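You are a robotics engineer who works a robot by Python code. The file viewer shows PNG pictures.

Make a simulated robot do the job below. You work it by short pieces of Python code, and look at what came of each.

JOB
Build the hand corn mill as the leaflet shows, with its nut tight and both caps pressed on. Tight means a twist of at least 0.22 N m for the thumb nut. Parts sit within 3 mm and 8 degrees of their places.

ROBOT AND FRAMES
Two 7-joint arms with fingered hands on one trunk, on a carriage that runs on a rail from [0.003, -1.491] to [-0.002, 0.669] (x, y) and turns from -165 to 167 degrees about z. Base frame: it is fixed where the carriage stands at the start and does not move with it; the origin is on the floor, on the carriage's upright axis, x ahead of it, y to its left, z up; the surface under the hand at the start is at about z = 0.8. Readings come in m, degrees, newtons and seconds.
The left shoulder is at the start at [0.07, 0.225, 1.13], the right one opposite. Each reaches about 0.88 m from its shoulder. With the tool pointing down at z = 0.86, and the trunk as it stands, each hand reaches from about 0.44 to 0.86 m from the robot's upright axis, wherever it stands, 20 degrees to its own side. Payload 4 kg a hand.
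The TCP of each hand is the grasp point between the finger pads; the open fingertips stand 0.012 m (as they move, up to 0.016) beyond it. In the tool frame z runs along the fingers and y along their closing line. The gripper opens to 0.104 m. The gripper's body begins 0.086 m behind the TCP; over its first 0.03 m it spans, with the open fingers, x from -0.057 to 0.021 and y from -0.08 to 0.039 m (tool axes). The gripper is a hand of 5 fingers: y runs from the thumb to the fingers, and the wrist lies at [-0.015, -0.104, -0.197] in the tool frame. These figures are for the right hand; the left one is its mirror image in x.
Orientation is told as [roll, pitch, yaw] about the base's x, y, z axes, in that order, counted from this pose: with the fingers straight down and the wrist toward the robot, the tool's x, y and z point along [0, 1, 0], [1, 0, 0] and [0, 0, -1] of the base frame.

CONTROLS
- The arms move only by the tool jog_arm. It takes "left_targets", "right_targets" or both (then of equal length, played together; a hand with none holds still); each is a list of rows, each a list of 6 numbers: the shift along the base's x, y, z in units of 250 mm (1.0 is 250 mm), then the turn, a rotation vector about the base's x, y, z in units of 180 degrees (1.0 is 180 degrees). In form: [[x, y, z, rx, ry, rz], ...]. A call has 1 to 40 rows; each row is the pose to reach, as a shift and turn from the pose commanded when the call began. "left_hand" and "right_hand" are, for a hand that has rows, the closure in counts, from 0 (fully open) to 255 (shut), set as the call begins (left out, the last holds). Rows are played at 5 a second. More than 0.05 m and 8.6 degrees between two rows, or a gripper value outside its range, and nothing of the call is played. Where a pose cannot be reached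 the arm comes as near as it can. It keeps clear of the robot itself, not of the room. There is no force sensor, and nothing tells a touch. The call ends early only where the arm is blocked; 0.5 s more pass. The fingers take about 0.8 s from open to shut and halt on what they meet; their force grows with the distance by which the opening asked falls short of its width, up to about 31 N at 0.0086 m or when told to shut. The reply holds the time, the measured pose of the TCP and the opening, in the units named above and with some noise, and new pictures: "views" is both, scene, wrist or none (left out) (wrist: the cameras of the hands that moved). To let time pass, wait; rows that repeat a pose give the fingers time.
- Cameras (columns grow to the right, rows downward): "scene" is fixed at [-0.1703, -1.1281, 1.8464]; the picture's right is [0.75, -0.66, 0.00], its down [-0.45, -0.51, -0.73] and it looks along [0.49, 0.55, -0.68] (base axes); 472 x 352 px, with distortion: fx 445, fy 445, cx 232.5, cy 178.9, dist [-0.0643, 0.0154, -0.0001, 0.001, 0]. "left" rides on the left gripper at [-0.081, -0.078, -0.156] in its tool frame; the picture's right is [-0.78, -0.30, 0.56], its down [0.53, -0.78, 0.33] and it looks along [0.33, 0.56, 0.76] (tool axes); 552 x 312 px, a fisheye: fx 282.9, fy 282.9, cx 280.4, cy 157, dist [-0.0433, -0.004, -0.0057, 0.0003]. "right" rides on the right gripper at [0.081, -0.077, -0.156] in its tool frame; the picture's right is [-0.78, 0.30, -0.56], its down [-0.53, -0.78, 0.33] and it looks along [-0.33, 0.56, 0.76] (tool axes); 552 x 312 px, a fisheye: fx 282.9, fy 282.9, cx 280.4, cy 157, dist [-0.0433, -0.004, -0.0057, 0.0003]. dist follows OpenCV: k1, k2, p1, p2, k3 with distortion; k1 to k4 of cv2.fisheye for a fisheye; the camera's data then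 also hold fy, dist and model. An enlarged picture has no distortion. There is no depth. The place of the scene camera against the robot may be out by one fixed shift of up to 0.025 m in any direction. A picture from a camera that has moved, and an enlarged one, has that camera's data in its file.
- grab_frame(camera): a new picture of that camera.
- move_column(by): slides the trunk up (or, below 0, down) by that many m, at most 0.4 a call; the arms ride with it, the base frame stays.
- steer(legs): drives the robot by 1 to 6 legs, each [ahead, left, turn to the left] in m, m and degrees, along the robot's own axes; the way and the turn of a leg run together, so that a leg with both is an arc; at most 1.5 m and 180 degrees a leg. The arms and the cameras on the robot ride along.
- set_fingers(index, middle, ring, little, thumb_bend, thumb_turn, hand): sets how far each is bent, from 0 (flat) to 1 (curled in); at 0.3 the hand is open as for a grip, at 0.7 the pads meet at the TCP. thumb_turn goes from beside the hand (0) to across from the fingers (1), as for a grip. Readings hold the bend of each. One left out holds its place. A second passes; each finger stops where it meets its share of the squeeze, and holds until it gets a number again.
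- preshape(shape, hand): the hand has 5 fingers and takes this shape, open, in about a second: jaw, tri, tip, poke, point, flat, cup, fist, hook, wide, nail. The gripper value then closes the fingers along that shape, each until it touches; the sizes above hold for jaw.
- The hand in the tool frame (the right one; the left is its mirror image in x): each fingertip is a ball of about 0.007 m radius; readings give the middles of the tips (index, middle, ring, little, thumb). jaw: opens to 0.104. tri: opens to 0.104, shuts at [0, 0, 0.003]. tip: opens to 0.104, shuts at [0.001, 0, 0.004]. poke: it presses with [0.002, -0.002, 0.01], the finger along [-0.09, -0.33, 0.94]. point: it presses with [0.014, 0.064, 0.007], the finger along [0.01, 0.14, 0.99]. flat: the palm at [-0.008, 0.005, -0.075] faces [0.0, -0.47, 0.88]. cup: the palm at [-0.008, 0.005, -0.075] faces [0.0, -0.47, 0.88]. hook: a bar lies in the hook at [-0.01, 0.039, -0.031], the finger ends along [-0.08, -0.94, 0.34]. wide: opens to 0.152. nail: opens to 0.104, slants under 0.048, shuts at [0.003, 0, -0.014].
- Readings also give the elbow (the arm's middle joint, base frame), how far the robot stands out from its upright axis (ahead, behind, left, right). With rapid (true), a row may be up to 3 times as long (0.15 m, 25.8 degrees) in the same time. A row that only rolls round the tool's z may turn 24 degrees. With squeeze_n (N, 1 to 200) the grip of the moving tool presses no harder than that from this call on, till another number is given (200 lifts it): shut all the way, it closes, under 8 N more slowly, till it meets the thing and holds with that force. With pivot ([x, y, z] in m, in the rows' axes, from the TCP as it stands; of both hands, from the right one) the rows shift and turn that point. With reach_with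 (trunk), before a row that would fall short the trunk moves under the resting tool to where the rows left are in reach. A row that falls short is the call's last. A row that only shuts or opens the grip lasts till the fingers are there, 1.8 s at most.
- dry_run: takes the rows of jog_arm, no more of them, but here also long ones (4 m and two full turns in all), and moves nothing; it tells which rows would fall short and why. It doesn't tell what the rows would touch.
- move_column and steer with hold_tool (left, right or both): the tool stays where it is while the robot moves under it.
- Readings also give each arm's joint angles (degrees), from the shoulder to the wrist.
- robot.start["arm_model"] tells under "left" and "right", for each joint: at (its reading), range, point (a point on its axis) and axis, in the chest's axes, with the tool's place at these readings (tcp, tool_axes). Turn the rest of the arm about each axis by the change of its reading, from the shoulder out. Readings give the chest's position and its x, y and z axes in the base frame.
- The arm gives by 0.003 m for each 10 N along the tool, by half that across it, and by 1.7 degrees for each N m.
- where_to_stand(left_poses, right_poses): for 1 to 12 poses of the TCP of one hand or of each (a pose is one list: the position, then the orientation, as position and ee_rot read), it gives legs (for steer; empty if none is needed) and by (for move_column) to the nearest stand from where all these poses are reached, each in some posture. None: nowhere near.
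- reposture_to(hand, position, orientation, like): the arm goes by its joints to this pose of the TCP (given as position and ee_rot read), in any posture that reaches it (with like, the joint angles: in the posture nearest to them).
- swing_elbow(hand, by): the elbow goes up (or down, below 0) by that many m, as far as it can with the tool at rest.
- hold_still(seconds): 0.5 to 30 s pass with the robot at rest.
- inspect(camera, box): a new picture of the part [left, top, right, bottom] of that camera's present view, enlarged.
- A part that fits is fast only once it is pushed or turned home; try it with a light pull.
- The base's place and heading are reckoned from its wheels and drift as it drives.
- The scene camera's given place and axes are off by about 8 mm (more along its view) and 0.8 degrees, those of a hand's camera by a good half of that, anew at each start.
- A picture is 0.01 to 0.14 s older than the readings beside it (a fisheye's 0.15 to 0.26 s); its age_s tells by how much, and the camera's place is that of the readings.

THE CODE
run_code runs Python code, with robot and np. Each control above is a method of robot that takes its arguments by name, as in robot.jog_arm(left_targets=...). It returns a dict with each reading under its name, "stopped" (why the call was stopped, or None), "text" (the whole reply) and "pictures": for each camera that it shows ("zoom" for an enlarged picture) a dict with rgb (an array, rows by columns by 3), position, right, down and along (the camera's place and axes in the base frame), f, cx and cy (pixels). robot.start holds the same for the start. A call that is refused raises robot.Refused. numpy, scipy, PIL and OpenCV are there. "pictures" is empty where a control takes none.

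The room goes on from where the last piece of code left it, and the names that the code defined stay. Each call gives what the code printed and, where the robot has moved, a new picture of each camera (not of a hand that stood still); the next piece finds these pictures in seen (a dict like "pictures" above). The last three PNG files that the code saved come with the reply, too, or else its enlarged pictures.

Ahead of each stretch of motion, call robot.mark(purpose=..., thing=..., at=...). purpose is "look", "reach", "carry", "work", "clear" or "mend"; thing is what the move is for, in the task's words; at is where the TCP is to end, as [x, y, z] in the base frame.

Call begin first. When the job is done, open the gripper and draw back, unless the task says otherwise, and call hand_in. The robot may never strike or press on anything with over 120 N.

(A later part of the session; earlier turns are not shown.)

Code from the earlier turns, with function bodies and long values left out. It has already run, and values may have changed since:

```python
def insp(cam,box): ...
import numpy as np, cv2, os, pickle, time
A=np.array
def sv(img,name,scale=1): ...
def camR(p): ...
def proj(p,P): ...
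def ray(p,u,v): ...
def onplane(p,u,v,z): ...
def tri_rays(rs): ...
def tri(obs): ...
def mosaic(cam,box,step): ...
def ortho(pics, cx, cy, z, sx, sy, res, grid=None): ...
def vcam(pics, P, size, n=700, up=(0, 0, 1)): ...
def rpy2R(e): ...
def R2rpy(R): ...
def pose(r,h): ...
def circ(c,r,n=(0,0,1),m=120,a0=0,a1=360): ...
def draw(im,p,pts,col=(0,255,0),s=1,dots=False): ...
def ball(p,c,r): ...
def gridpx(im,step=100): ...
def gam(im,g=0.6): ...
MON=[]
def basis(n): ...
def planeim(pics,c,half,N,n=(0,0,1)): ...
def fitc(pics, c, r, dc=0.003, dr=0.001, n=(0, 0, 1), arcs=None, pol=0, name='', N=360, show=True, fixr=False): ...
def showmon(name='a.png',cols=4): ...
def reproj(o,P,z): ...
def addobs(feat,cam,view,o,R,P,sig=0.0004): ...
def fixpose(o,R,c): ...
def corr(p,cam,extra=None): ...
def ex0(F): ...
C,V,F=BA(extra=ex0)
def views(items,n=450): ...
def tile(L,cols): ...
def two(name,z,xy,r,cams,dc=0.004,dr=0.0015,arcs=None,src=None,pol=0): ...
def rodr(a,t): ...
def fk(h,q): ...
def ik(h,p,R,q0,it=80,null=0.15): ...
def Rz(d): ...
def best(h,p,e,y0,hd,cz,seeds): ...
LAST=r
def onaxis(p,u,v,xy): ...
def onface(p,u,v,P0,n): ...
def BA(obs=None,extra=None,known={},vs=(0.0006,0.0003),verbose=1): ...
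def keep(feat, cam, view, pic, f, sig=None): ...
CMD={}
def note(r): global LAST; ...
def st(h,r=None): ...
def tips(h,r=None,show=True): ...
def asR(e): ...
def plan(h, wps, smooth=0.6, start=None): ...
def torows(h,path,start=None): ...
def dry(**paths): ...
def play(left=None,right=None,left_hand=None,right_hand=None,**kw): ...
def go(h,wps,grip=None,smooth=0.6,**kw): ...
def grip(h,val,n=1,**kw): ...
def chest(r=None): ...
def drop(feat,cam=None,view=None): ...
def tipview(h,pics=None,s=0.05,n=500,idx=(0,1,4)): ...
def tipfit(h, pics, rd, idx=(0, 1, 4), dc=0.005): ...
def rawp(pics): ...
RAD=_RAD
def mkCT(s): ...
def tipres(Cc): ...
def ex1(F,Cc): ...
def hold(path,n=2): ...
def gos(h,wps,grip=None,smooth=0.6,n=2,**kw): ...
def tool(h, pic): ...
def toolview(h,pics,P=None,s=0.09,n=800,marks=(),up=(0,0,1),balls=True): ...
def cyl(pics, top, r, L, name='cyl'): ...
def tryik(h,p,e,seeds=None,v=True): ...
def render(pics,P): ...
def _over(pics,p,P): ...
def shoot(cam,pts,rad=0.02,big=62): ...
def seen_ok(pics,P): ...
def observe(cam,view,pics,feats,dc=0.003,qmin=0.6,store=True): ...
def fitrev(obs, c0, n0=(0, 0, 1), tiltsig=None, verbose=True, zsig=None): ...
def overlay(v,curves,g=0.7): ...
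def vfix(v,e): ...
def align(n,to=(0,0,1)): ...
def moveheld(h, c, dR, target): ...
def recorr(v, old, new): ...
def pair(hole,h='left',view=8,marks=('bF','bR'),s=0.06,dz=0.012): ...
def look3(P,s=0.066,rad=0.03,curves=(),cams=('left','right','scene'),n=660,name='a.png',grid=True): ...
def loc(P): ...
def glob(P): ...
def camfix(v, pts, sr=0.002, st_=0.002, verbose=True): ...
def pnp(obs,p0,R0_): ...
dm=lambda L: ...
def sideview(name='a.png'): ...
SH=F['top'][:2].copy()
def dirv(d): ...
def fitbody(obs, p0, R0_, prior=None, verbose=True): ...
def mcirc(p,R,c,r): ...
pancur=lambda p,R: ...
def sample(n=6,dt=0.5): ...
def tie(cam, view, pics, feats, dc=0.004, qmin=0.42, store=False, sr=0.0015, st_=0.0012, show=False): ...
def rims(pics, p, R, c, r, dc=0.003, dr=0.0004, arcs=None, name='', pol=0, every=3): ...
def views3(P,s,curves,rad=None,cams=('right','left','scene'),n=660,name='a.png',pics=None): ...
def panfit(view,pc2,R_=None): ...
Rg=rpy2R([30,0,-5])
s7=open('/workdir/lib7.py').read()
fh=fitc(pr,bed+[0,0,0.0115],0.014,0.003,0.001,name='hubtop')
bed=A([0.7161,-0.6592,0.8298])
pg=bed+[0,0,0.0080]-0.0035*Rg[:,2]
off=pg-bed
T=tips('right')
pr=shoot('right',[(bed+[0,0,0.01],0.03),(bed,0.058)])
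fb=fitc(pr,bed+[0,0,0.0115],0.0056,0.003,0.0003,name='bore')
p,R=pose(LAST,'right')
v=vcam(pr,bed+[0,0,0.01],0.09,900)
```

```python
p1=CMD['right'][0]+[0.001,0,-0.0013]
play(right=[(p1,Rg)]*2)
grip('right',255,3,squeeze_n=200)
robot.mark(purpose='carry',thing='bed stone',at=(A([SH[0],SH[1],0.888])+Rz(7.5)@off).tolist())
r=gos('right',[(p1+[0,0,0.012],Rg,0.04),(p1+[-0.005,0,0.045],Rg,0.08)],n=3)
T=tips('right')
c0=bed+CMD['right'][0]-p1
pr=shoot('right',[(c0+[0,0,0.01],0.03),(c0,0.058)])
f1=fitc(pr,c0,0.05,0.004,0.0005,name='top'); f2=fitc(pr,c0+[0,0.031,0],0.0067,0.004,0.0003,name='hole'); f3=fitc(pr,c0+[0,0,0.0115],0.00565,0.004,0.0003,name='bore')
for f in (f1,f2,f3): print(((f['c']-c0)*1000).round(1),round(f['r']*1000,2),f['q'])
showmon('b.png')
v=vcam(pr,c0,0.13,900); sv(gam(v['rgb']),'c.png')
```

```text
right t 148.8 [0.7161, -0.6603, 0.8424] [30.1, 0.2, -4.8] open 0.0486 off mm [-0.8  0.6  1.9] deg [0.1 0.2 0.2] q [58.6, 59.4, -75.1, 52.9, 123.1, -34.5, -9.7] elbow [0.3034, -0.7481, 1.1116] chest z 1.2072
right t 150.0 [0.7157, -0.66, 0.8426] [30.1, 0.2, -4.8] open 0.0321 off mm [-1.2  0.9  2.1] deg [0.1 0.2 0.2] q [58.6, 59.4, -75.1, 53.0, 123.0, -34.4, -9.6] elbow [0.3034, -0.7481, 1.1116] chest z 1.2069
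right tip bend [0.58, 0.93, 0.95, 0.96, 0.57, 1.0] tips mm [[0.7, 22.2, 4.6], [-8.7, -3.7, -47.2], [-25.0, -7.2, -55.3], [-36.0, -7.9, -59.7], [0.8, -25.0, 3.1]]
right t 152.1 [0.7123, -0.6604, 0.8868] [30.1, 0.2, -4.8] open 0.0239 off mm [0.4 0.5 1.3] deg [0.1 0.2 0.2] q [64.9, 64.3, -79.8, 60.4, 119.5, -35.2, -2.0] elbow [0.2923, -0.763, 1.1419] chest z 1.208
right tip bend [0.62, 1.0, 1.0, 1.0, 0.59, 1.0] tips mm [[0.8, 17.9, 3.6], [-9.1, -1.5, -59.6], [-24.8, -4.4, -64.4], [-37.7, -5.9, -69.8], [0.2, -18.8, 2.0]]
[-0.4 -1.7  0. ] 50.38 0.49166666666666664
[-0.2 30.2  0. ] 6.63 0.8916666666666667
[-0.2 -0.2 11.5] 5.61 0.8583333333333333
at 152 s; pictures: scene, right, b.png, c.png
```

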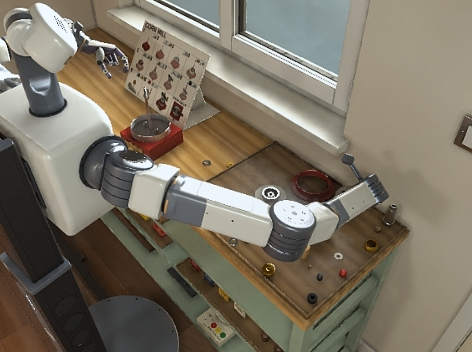

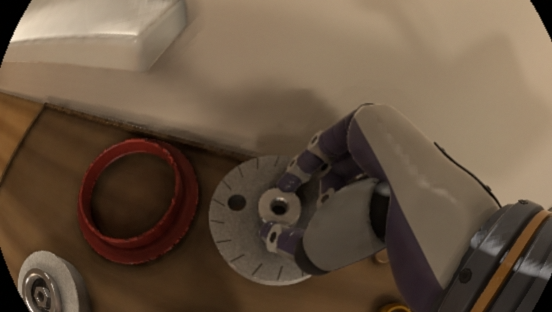

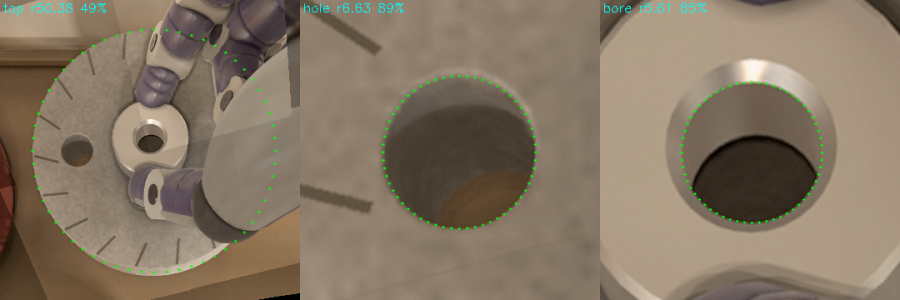

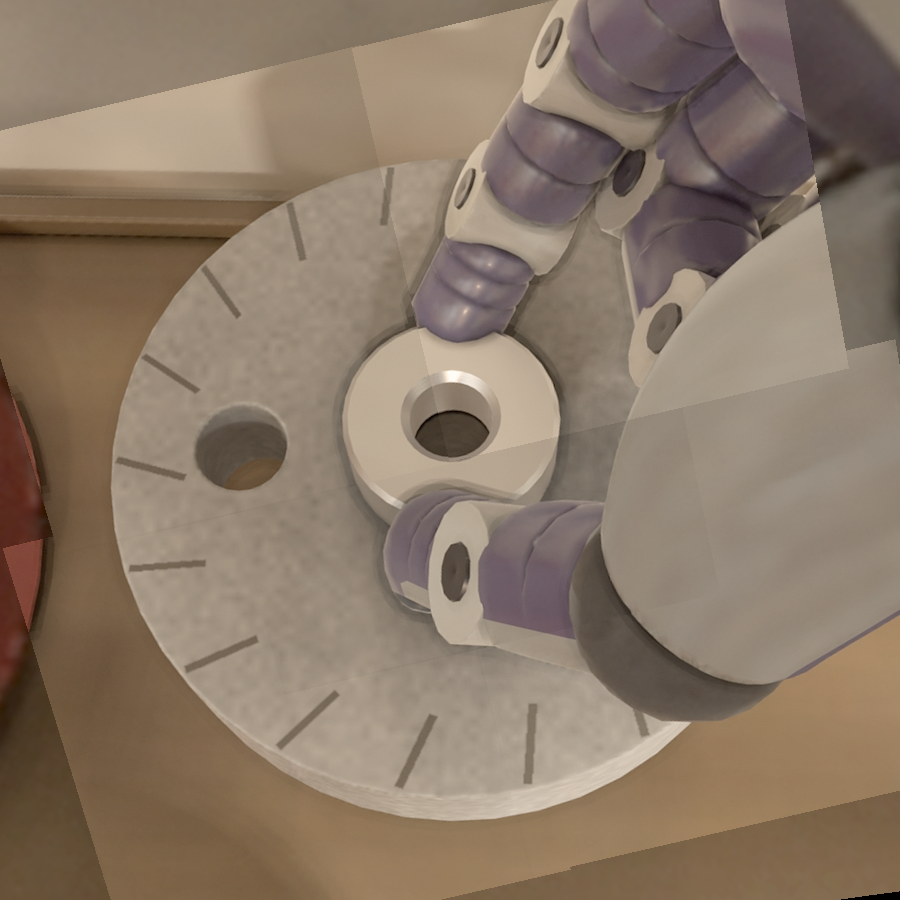

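```python
pr=shoot('right',[(c0+[0,0,0.01],0.03),(c0,0.058)])
def bedfit(pics,p,R,dc=0.003,arcs=[(10,200)]):
    for it in range(2):
        f1,o1,_=rims(pics,p,R,(0,0,0),0.05,dc,0.0004,arcs=arcs,name='top',every=2)
        f2,o2,m2=rims(pics,p,R,(0,0.031,0),0.00668,dc,0.0003,name='hole',every=4)
        f3,o3,m3=rims(pics,p,R,(0,0,0.0115),0.00565,dc,0.0003,name='bore',every=4)
        p,R=fitbody(o1+o2+o3,p,R,prior=10.); dc=0.001
        if it==0: MON.clear()
    return p,R
pb,Rb=bedfit(pr,c0,np.eye(3))
showmon('b.png')
T=tips('right'); p,R=pose(LAST,'right')
print('tips in stone frame',(((p+T[[0,4]]@R.T)-pb)@Rb*1000).round(1))
v=vcam(pr,pb+[0,0,0.008],0.06,900); sv(overlay(v,[mcirc(pb,Rb,(0,0,0),0.015),mcirc(pb,Rb,(0,0,0.011),0.015),mcirc(pb,Rb,(0,0,0.012),0.014),ball(v,p+R@T[0],0.007),ball(v,p+R@T[4],0.007)]),'c.png')
pl=shoot('left',[(pb,0.07)]); v=vcam(pl,pb,0.18,700); sv(overlay(v,[mcirc(pb,Rb,(0,0,0),0.05),mcirc(pb,Rb,(0,0,-0.022),0.05)]),'a.png')
```

```text
p [ 0.7111 -0.6598  0.8745] rpy [-2.2 -0.5 -0.7] axis [-0.009  0.038  0.999] sd [0.3 0.1 0.7] [0.5 0.3 0.3] res 0.05
p [ 0.7124 -0.6595  0.8719] rpy [-1.1 -0.7  0. ] axis [-0.012  0.019  1.   ] sd [0.3 0.1 0.6] [0.4 0.3 0.3] res 0.05
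right tip bend [0.62, 1.0, 1.0, 1.0, 0.59, 1.0] tips mm [[0.8, 17.9, 3.6], [-9.1, -1.5, -59.6], [-24.8, -4.4, -64.4], [-37.7, -5.9, -69.8], [0.2, -18.8, 2.0]]
tips in stone frame [[ 18.1  -0.2  11.9]
 [-18.5   1.6  13.6]]
at 152 s; pictures: b.png, c.png, a.png
```

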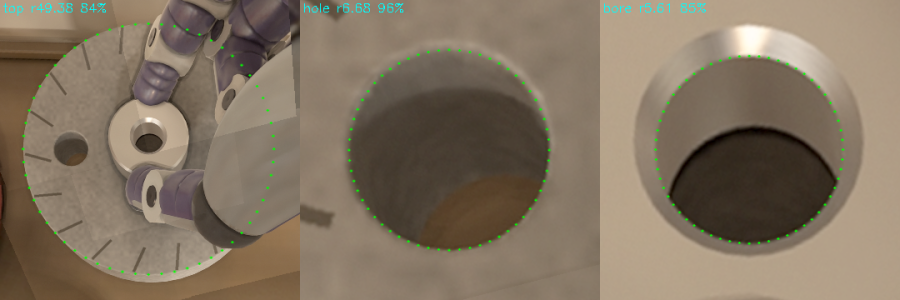

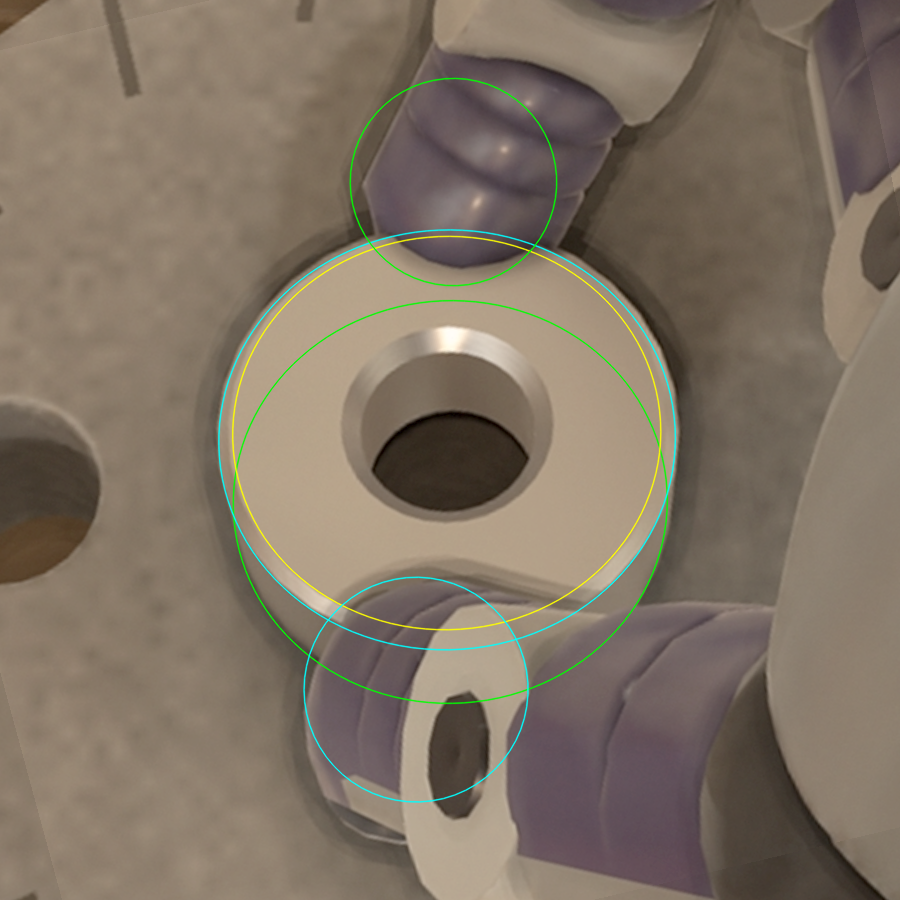

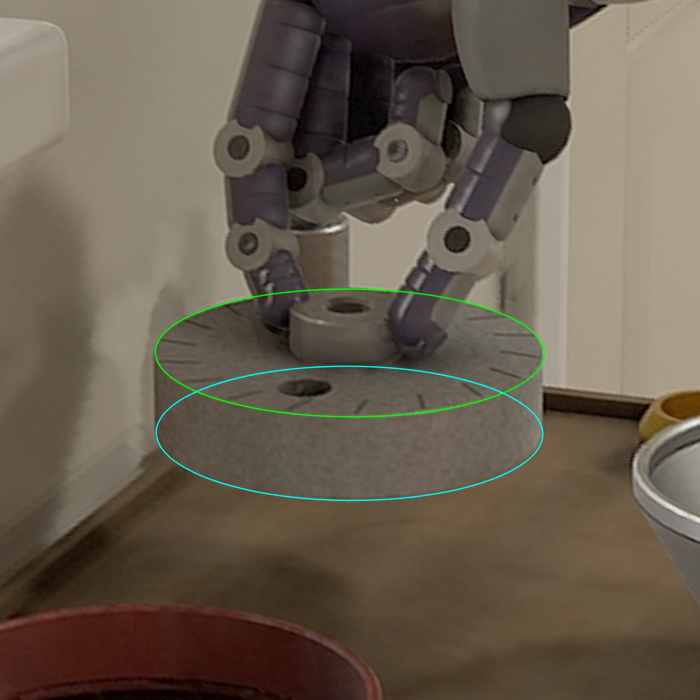

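```python
def rawzoom(cam,box): return insp(cam,box)
g=corr(robot.grab_frame(camera='right')['pictures']['right'],'right'); uv=proj(g,pb+[0,0,0.005]); box=[int(uv[0]-55),int(uv[1]-40),int(uv[0]+45),int(uv[1]+60)]
z1=rawzoom('right',box)
note(robot.hold_still(seconds=2.0)); st('right'); tips('right')
z2=rawzoom('right',box)
a=cv2.cvtColor(z1['rgb'],cv2.COLOR_RGB2GRAY).astype(np.float32); b=cv2.cvtColor(z2['rgb'],cv2.COLOR_RGB2GRAY).astype(np.float32)
print(a.shape,z1['f'],np.linalg.norm(pb-g['position']))
h,w=a.shape
for nm,(x0,y0,x1,y1) in dict(hole=(0.02,0.2,0.25,0.5),hub=(0.4,0.25,0.65,0.5),stone=(0.15,0.65,0.45,0.95)).items():
    s=(slice(int(y0*h),int(y1*h)),slice(int(x0*w),int(x1*w))); M=np.eye(2,3,dtype=np.float32)
    _,M=cv2.findTransformECC(a[s],b[s],M,cv2.MOTION_TRANSLATION); print(nm,'shift mm',M[:,2]/z1['f']*np.linalg.norm(pb-g['position'])*1000)
sv(np.hstack([gam(z1['rgb']),gam(z2['rgb'])]),'a.png')
```

```text
right t 154.1 [0.7122, -0.6604, 0.8866] [30.1, 0.2, -4.8] open 0.0239 off mm [0.3 0.5 1.1] deg [0.1 0.2 0.2] q [64.9, 64.3, -79.8, 60.4, 119.5, -35.2, -2.0] elbow [0.2923, -0.763, 1.1419] chest z 1.2081
right tip bend [0.62, 1.0, 1.0, 1.0, 0.59, 1.0] tips mm [[0.8, 17.9, 3.6], [-9.1, -1.5, -59.6], [-24.6, -4.2, -65.0], [-37.7, -5.9, -69.8], [1.2, -19.3, 2.8]]
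(552, 552) 1424.6 0.20541444456242341
hole shift mm [-0.5108 -2.3293]
hub shift mm [-0.9147 -0.4378]
stone shift mm [-1.9326 -0.8843]
at 154 s; pictures: scene, a.png
```

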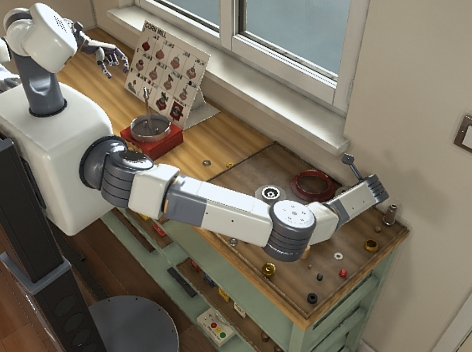

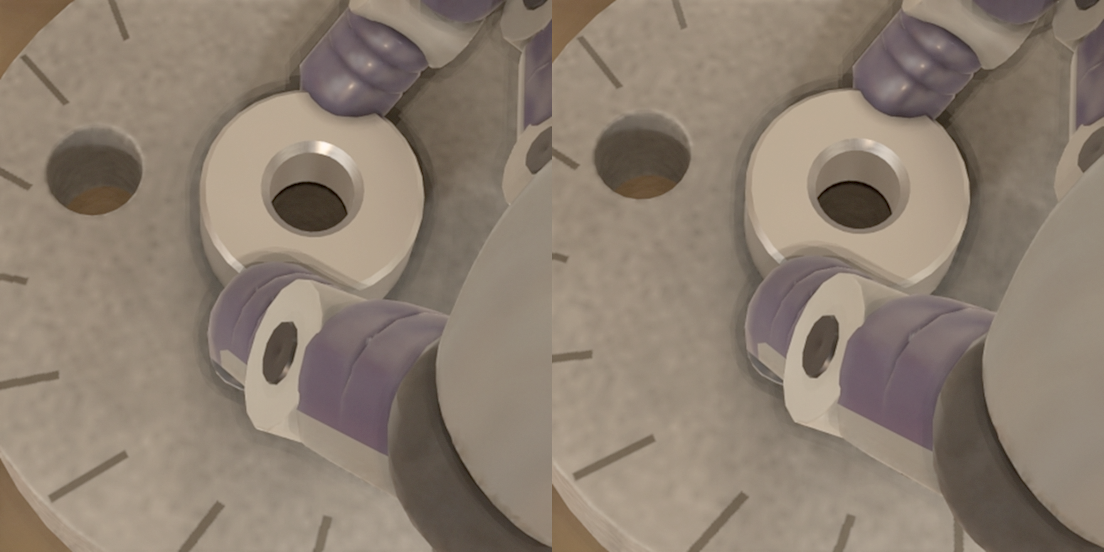

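```python
def shifts(z1,z2,L,regs):
    a=cv2.cvtColor(z1['rgb'],cv2.COLOR_RGB2GRAY).astype(np.float32); b=cv2.cvtColor(z2['rgb'],cv2.COLOR_RGB2GRAY).astype(np.float32); h,w=a.shape; out={}
    for nm,(x0,y0,x1,y1) in regs.items():
        s=(slice(int(y0*h),int(y1*h)),slice(int(x0*w),int(x1*w))); M=np.eye(2,3,dtype=np.float32)
        try: _,M=cv2.findTransformECC(a[s],b[s],M,cv2.MOTION_TRANSLATION); out[nm]=(M[:,2]/z1['f']*L*1000).round(2).tolist()
        except Exception as e: out[nm]=None
    print(out)
regs=dict(hole=(0.02,0.15,0.3,0.45),hub=(0.42,0.22,0.68,0.45),thumb=(0.4,0.52,0.65,0.8),index=(0.55,0.02,0.8,0.17))
zs=[rawzoom('right',box)]
shifts(z2,zs[0],0.2,regs)
for i in range(2):
    note(robot.hold_still(seconds=1.0)); tips('right'); zs.append(rawzoom('right',box)); shifts(zs[-2],zs[-1],0.2,regs)
st('right')
pl=shoot('left',[(pb+[0,0,0.01],0.03)]); v=vcam(pl,pb+[0,0,0.01],0.09,800); sv(gam(v['rgb'],0.6),'b.png')
sv(np.hstack([gam(z['rgb']) for z in zs]),'a.png')
```

```text
{'hole': [-0.0, 0.0], 'hub': [0.0, 0.0], 'thumb': [-0.0, 0.0], 'index': [-0.0, 0.0]}
right tip bend [0.62, 1.0, 1.0, 1.0, 0.59, 1.0] tips mm [[0.8, 17.9, 3.6], [-9.1, -1.5, -59.6], [-24.6, -4.2, -65.0], [-37.7, -5.9, -69.8], [1.2, -19.3, 2.8]]
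{'hole': [0.0, -0.0], 'hub': [0.0, 0.0], 'thumb': [-0.0, -0.0], 'index': [-0.0, -0.0]}
right tip bend [0.62, 1.0, 1.0, 1.0, 0.59, 1.0] tips mm [[0.8, 17.9, 3.6], [-9.1, -1.5, -59.6], [-24.6, -4.2, -65.0], [-37.7, -5.9, -69.8], [1.2, -19.3, 2.8]]
{'hole': [-0.0, -0.0], 'hub': [-0.0, -0.0], 'thumb': [0.0, -0.0], 'index': [0.0, 0.0]}
right t 156.1 [0.7122, -0.6603, 0.8866] [30.1, 0.2, -4.8] open 0.0236 off mm [0.3 0.6 1.1] deg [0.1 0.2 0.2] q [64.9, 64.3, -79.8, 60.4, 119.5, -35.2, -2.0] elbow [0.2923, -0.763, 1.1419] chest z 1.2081
at 156 s; pictures: scene, b.png, a.png
```

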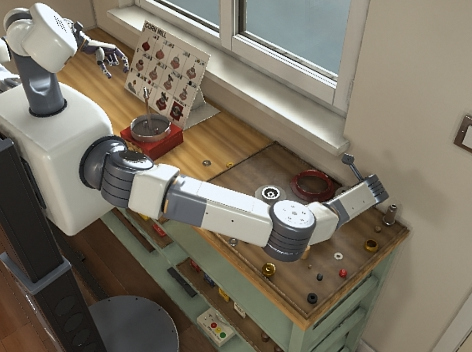

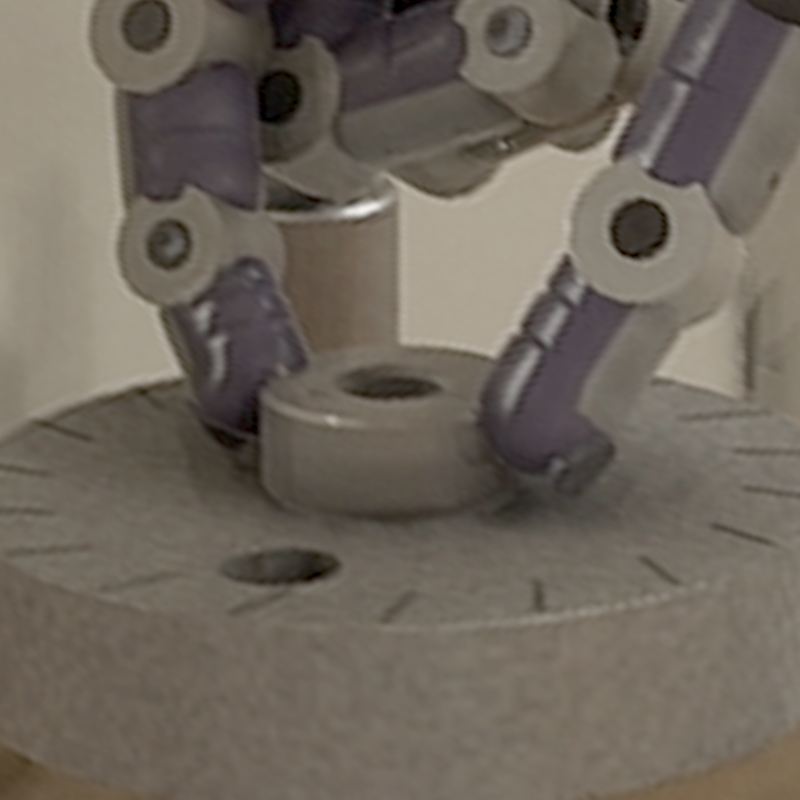

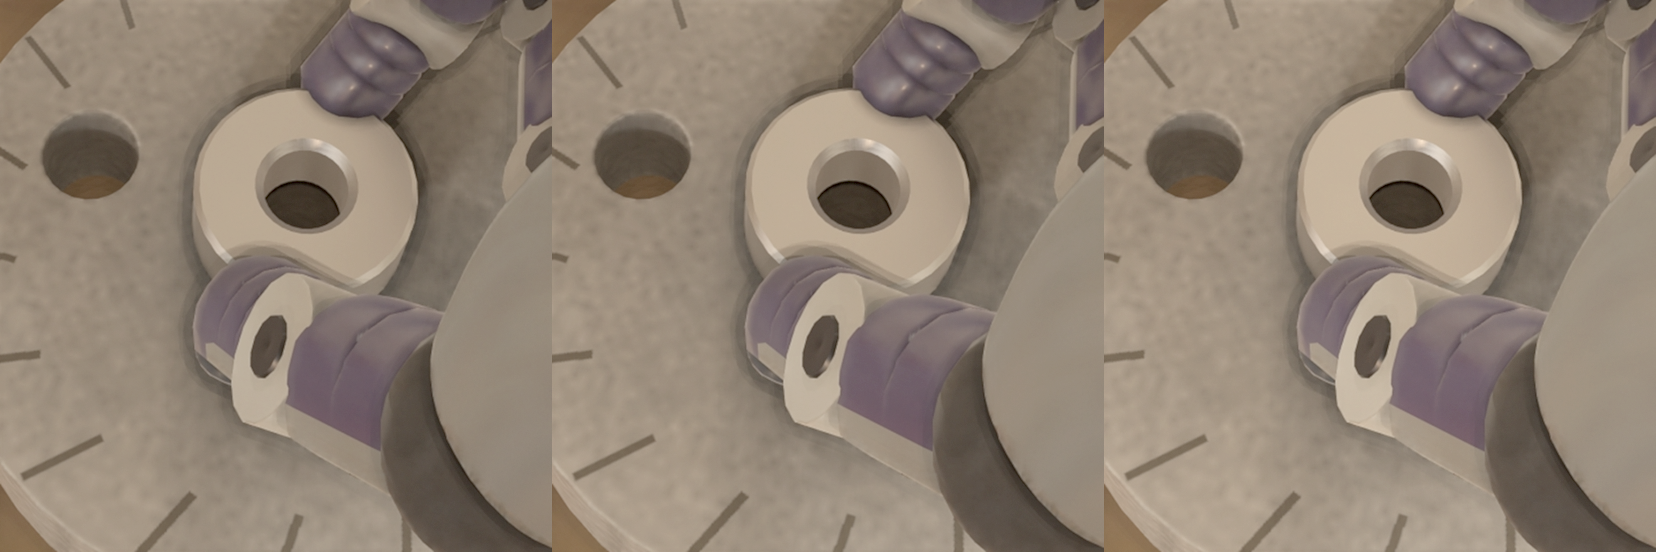

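```python
pr=shoot('right',[(pb+[0,0,0.01],0.03),(pb,0.058)])
pb,Rb=bedfit(pr,pb,Rz(-3.)@Rb,arcs=[(0,130)])
showmon('b.png')
pm,Rm=pose(LAST,'right')
dR=Rz(7.7)@Rb.T
# stone in the tool frame
bT=(Rm.T@(pb-pm),Rm.T@Rb); print('in tool',bT[0])
Rt=dR@Rm; tgt=A([SH[0],SH[1],1.041+0.022+0.012]); pt=tgt-Rt@bT[0]
print(pt,R2rpy(Rt))
path=hold(plan('right',[((0.665,-0.62,0.96),None,0.15),((0.56,-0.40,1.05),None,0.2),((0.48,-0.10,1.10),Rt,0.2),(pt+[0,0,0.008],Rt,0.15),(pt,Rt,0.04)],smooth=0.8),3)
print(len(path)); dry(right=path+plan('right',[(pt-[0,0,0.187],Rt,0.2)],start=(pt,Rt)))
```

```text
p [ 0.7114 -0.6585  0.8732] rpy [-0.4  0.8 -4. ] axis [0.015 0.006 1.   ] sd [0.3 0.1 0.7] [0.5 0.3 0.3] res 0.02
p [ 0.7114 -0.6585  0.8731] rpy [-0.2  1.  -4. ] axis [0.018 0.003 1.   ] sd [0.3 0.1 0.7] [0.5 0.3 0.3] res 0.03
in tool [-0.0053 -0.0009  0.0125]
[0.4508 0.0331 1.0885] [30.3565 -0.8167  6.9034]
31
dry right 39 every row is in reach
at 156 s; pictures: scene, b.png
```

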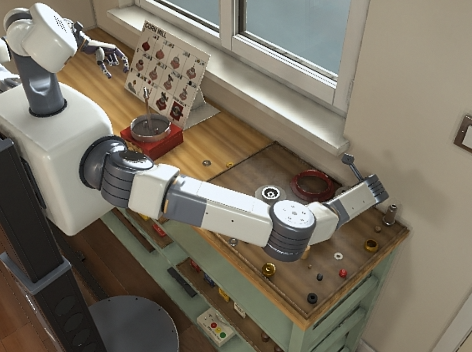

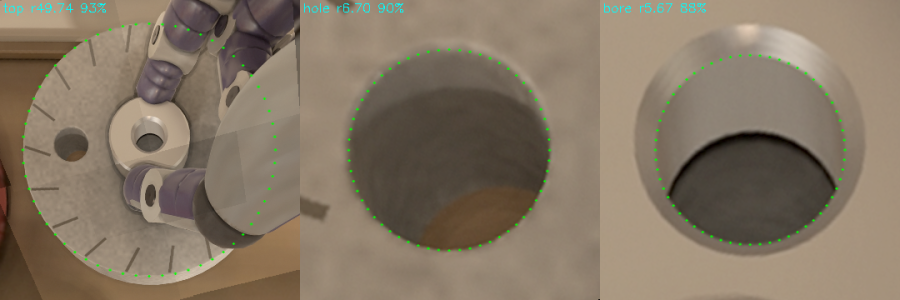

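```python
r=play(right=path); tips('right')
pm,Rm=pose(LAST,'right'); pb=pm+Rm@bT[0]; Rb=Rm@bT[1]; print(pb)
pr=shoot('right',[(pb+[0,0,0.01],0.03),(pb,0.058)])
pb,Rb=bedfit(pr,pb,Rb,arcs=[(10,140)])
print('in tool',Rm.T@(pb-pm))
showmon('b.png')
pl=shoot('left',[(pb-[0,0,0.01],0.06),(F['top'],0.012),(F['pL'],0.012),(F['pR'],0.012)])
v=vcam(pl,pb-[0,0,0.015],0.14,900); sv(overlay(v,[mcirc(pb,Rb,(0,0,0),0.05),mcirc(pb,Rb,(0,0,-0.022),0.05),circ(F['top'],0.003)]),'a.png')
v=vcam(pr,pb,0.13,800); sv(gam(v['rgb']),'c.png')
```

```text
right t 162.4 [0.4513, 0.0336, 1.0863] [30.3, -0.7, 6.8] open 0.0234 off mm [ 0.5  0.5 -2.2] deg [-0.1  0.1 -0.1] q [95.2, -3.1, -87.7, 95.2, 51.2, -73.8, 115.8] elbow [0.4283, -0.4052, 1.2379] chest z 1.2065
right tip bend [0.62, 1.0, 1.0, 1.0, 0.59, 1.0] tips mm [[0.8, 17.9, 3.6], [-9.1, -1.5, -59.6], [-24.6, -4.2, -65.0], [-37.7, -5.9, -69.8], [2.1, -17.9, 2.5]]
[0.4503 0.0352 1.0728]
p [0.4509 0.0372 1.0735] rpy [-0.8  0.7  7.4] axis [0.01  0.015 1.   ] sd [0.4 0.2 0.8] [0.5 0.2 0.3] res 0.05
p [0.4508 0.0372 1.0736] rpy [-0.9  0.7  7.3] axis [0.01  0.017 1.   ] sd [0.4 0.2 0.8] [0.5 0.2 0.3] res 0.05
in tool [-0.0033 -0.0002  0.0128]
at 162 s; pictures: scene, right, b.png, a.png, c.png
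```

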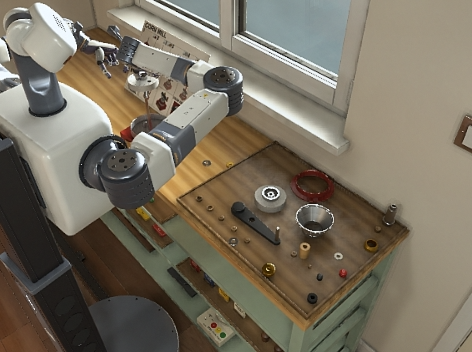

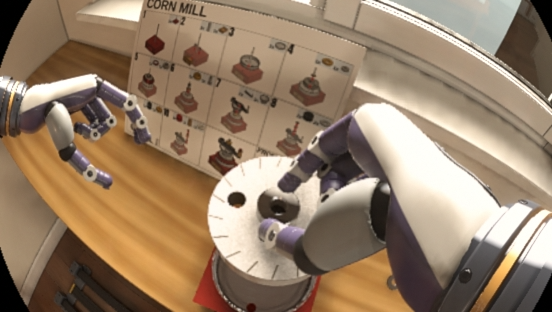

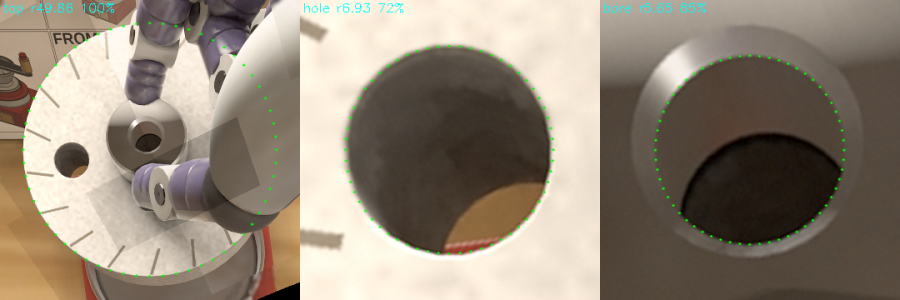

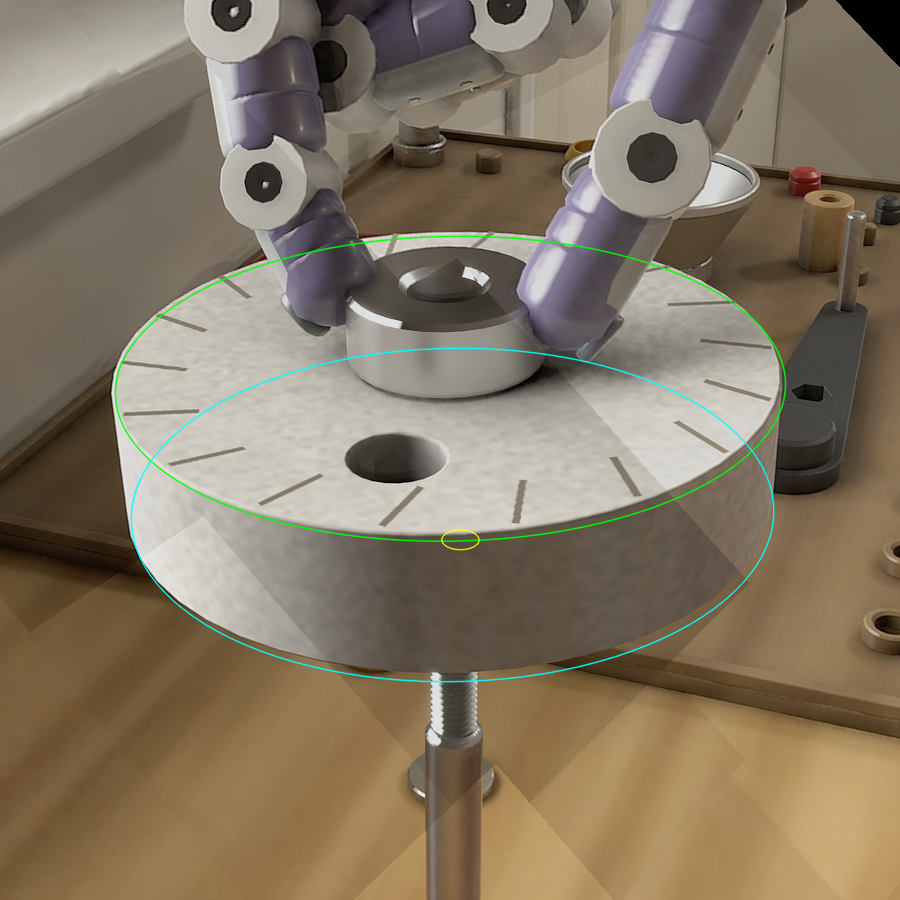

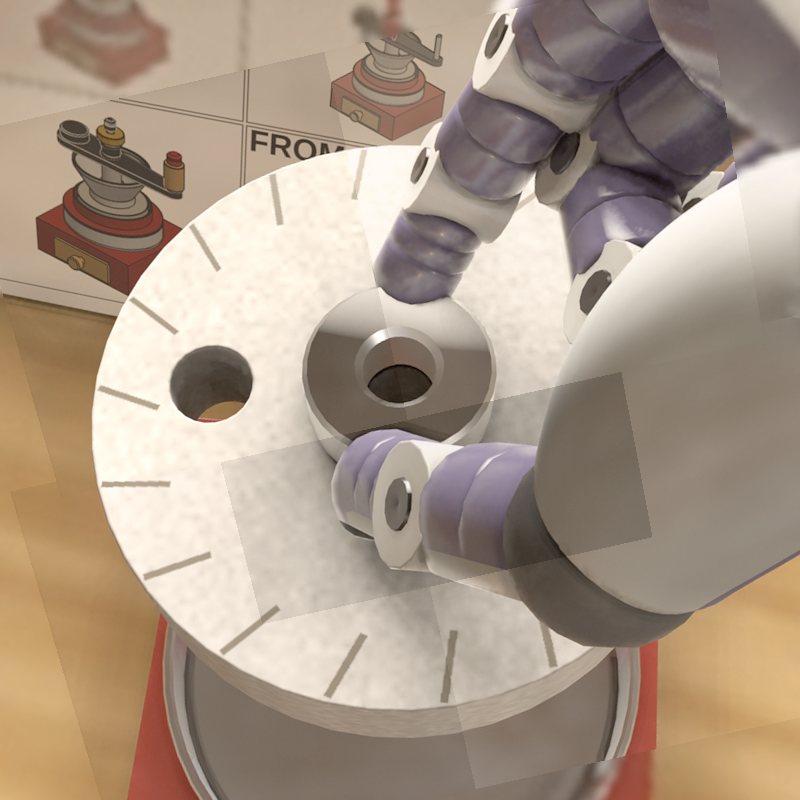

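```python
pl=shoot('left',[(pb-[0,0,0.0],0.06),(A([*SH[:2],1.0]),0.015),(F['pL'],0.012),(F['pR'],0.012),(F['cup1'],0.012),(F['cup2'],0.012),(F['wB'],0.02),(F['gripT'],0.02)])
pl=tie('left',29,pl,['pL','pR','cup1','cup2','wB','gripT'])
f1,o1,_=rims(pl,pb,Rb,(0,0,0),0.0498,0.003,0.0004,arcs=[(20,160)],name='topL',every=2)
f2,o2,m2=rims(pl,pb,Rb,(0,0.031,0),0.0067,0.003,0.0003,name='holeL',every=4)
f3,o3,m3=rims(pl,pb,Rb,(0,0,0.0115),0.00565,0.003,0.0003,name='boreL',every=4)
f4,o4,_=rims(pr,pb,Rb,(0,0,0),0.0498,0.002,0.0004,arcs=[(10,170)],name='topR',every=2)
f5,o5,_=rims(pr,pb,Rb,(0,0.031,0),0.0067,0.002,0.0003,name='holeR',every=4)
f6,o6,_=rims(pr,pb,Rb,(0,0,0.0115),0.00565,0.002,0.0003,name='boreR',every=4)
fitbody(o1+o2+o3,pb,Rb,prior=10.)
pb2,Rb2=fitbody(o1+o2+o3+o4+o5+o6,pb,Rb,prior=10.)
fp=fitc(pr,A([*SH[:2],0.888]),0.0705,0.004,0.0015,arcs=[(110,250)],name='pan'); print(fp['c'],fp['r'],fp['q'])
fs=fitc(pr,A([0.3924,0.0273,0.8657]),0.0066,0.004,0.001,name='spout'); print(fs['c'],fs['r'],fs['q'])
showmon('b.png')
v=vcam(pl,A([*SH[:2],1.01]),0.05,600); sv(overlay(v,[circ([*SH[:2],z],r) for z,r in ((1.002,0.005),(1.01,0.004),(0.99,0.005))]),'a.png')
```

```text
left 29 {'pL': (0.6, 2.2, 0.46), 'pR': (-0.3, 2.0, 0.41), 'cup1': (1.0, 3.8, 0.67), 'cup2': (1.0, 4.2, 0.55), 'wB': (-0.8, 2.7, 0.54)}
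camfix deg [ 0.    0.02 -0.02] mm [-1.  -0.5  1.8] res [0.4 0.2 0.2 0.8]
p [0.4531 0.0333 1.0704] rpy [3.4 0.9 6.9] axis [ 0.022 -0.056  0.998] sd [0.9 1.6 0.8] [0.4 0.5 0.7] res 0.32
p [0.451  0.0372 1.0727] rpy [3.2 1.7 8.6] axis [ 0.038 -0.051  0.998] sd [0.1 0.1 0.2] [0.3 0.3 0.3] res 0.35
[0.4509 0.0365 0.888 ] 0.06840685598125015 0.5106382978723404
[0.3924 0.0299 0.8657] 0.005841915391079218 0.375
at 162 s; pictures: b.png, a.png
```

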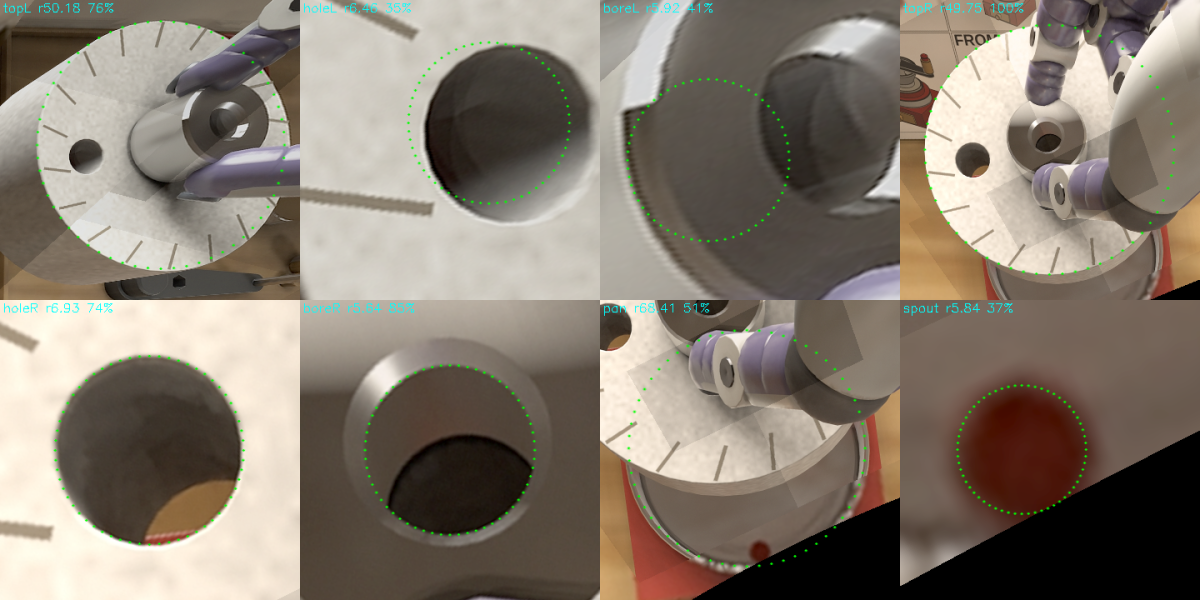

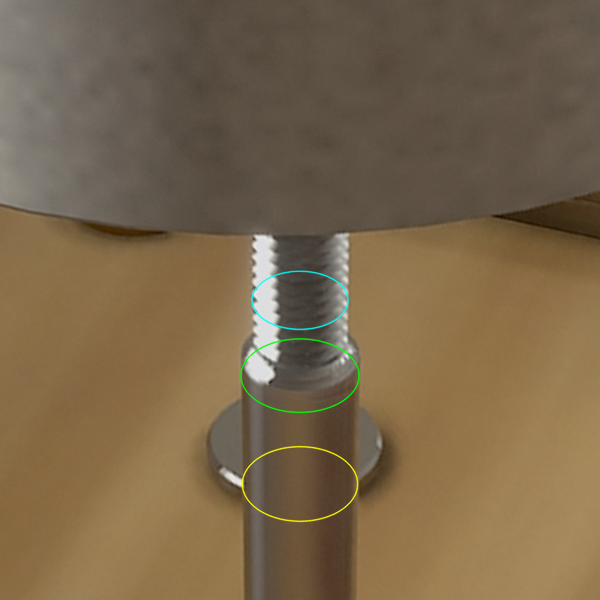

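```python
pr2=[{**q,'position':q['position']+A([-0.0005,-0.002,0.0015])} for q in pr]
p_,R_=pb+A([-0.0005,-0.002,0.0015]),Rb
for it in range(2):
    MON.clear()
    f1,o1,_=rims(pl,p_,R_,(0,0,0),0.0498,0.004,0.0003,arcs=[(20,160)],name='topL',every=2)
    f2,o2,m2=rims(pl,p_,R_,(0,0.031,0),0.0069,0.004,0.0002,name='holeL',every=4)
    f3,o3,m3=rims(pl,p_,R_,(0,0,0.0125),0.0066,0.004,0.0002,name='boreL',every=4)
    f4,o4,_=rims(pr2,p_,R_,(0,0,0),0.0498,0.002,0.0004,arcs=[(10,170)],name='topR',every=2)
    f5,o5,_=rims(pr2,p_,R_,(0,0.031,0),0.0069,0.002,0.0003,name='holeR',every=4)
    f6,o6,_=rims(pr2,p_,R_,(0,0,0.0115),0.00565,0.002,0.0003,name='boreR',every=4)
    print([((f['c']-p_)@R_*1000).round(1).tolist() for f in (f1,f2,f3,f4,f5,f6)])
    p_,R_=fitbody(o1+o2+o4+o5+o6,p_,R_,prior=10.)
showmon('b.png')
v=vcam(pl,p_-[0,0,0.005],0.125,1000); sv(overlay(v,[mcirc(p_,R_,(0,0,0),0.0498),mcirc(p_,R_,(0,0,-0.022),0.0498),mcirc(p_,R_,(0,0,0.0115),0.015),mcirc(p_,R_,(0,0,0),0.015),mcirc(p_,R_,(0,0.031,0),0.0069)]),'a.png')
```

```text
[[1.5, 0.2, 0.0], [0.7, 30.2, -0.0], [0.9, -0.7, 12.5], [0.1, 0.2, 0.0], [-0.0, 31.1, 0.0], [-0.0, 0.0, 11.5]]
p [0.4504 0.0352 1.0752] rpy [-0.4  0.9  7.3] axis [0.015 0.01  1.   ] sd [0.1 0.1 0.2] [0.3 0.2 0.2] res 0.14
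[[1.2, 0.7, -0.0], [0.5, 30.7, -0.0], [0.9, -0.9, 12.5], [-0.0, -0.2, 0.0], [-0.3, 30.9, -0.0], [-0.2, 0.0, 11.5]]
p [0.4504 0.0352 1.0751] rpy [-0.4  0.9  7.4] axis [0.015 0.009 1.   ] sd [0.1 0.1 0.2] [0.3 0.2 0.2] res 0.14
at 162 s; pictures: b.png, a.png
```

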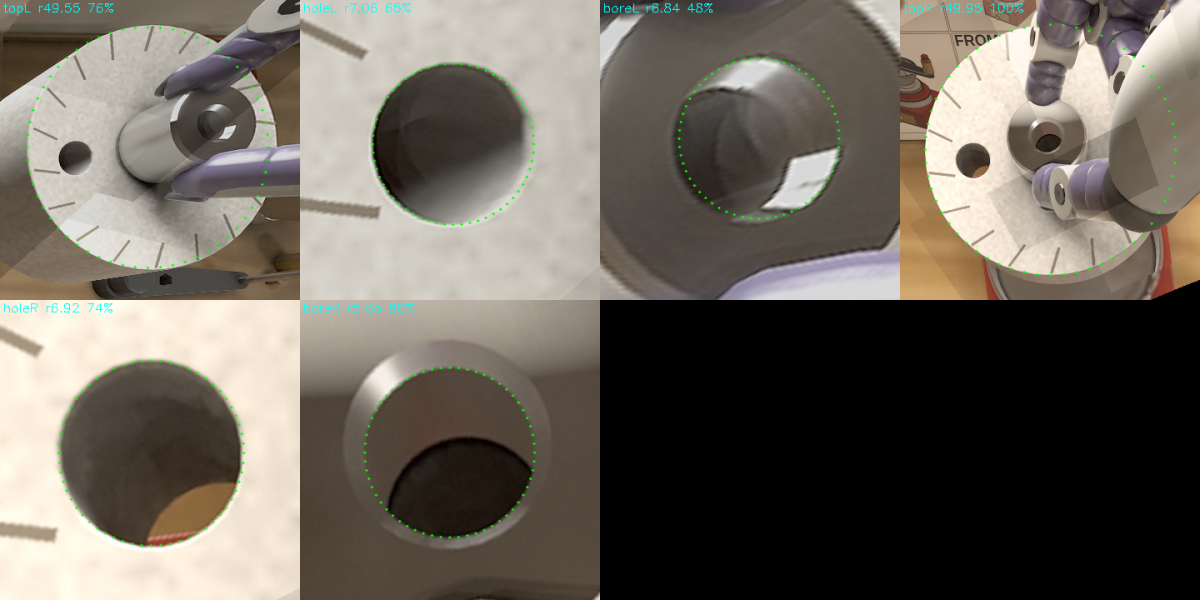

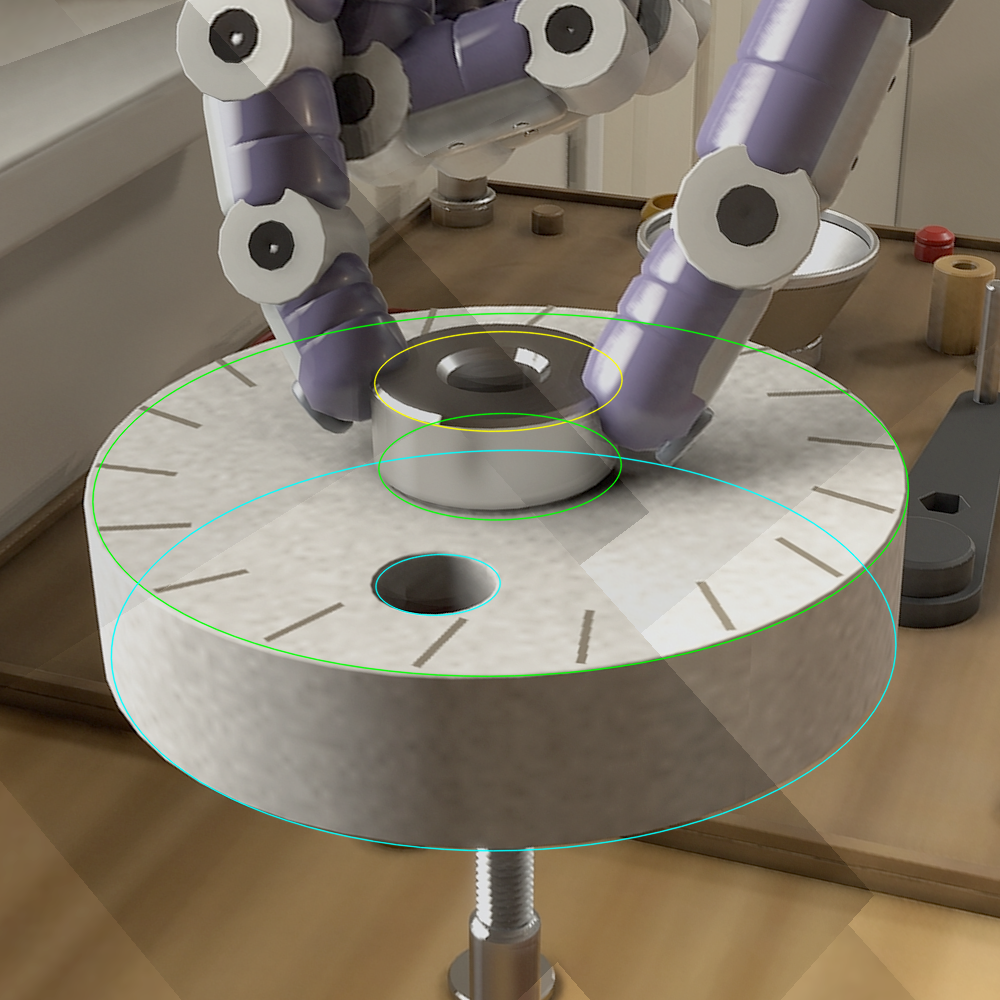

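```python
cS=A([0.4511,0.0352,1.0755]); dR=Rz(0.3)@align(R_[:,2])
p1,R1=moveheld('right',cS,dR,[SH[0],SH[1],1.068]); ZOFF=p1[2]-1.068
p2=p1-[0,0,0.046]
r=gos('right',[(p1,R1,0.03),(p1-[0,0,0.015],R1,0.02),(p2,R1,0.035)],n=2); tips('right')
pb=A([SH[0],SH[1],1.022]); Rb=Rz(7.7)
pl=shoot('left',[(pb,0.06)]); v=vcam(pl,pb,0.125,900); sv(overlay(v,[mcirc(pb,Rb,(0,0,0),0.0498),mcirc(pb,Rb,(0,0.031,0),0.0069)]),'a.png')
```

```text
right t 165.5 [0.4505, 0.0327, 1.0334] [30.7, -1.9, 7.2] open 0.0232 off mm [ 1.1  0.2 -1.6] deg [-0.  -0.2  0. ] q [90.4, -2.8, -92.6, 96.9, 43.5, -71.3, 119.5] elbow [0.4296, -0.4056, 1.2064] chest z 1.2071
right tip bend [0.62, 1.0, 1.0, 1.0, 0.59, 1.0] tips mm [[-0.1, 18.2, 3.6], [-9.1, -1.5, -59.6], [-24.6, -4.2, -65.0], [-37.7, -5.9, -69.8], [0.5, -17.9, 1.5]]
at 166 s; pictures: scene, right, a.png
```

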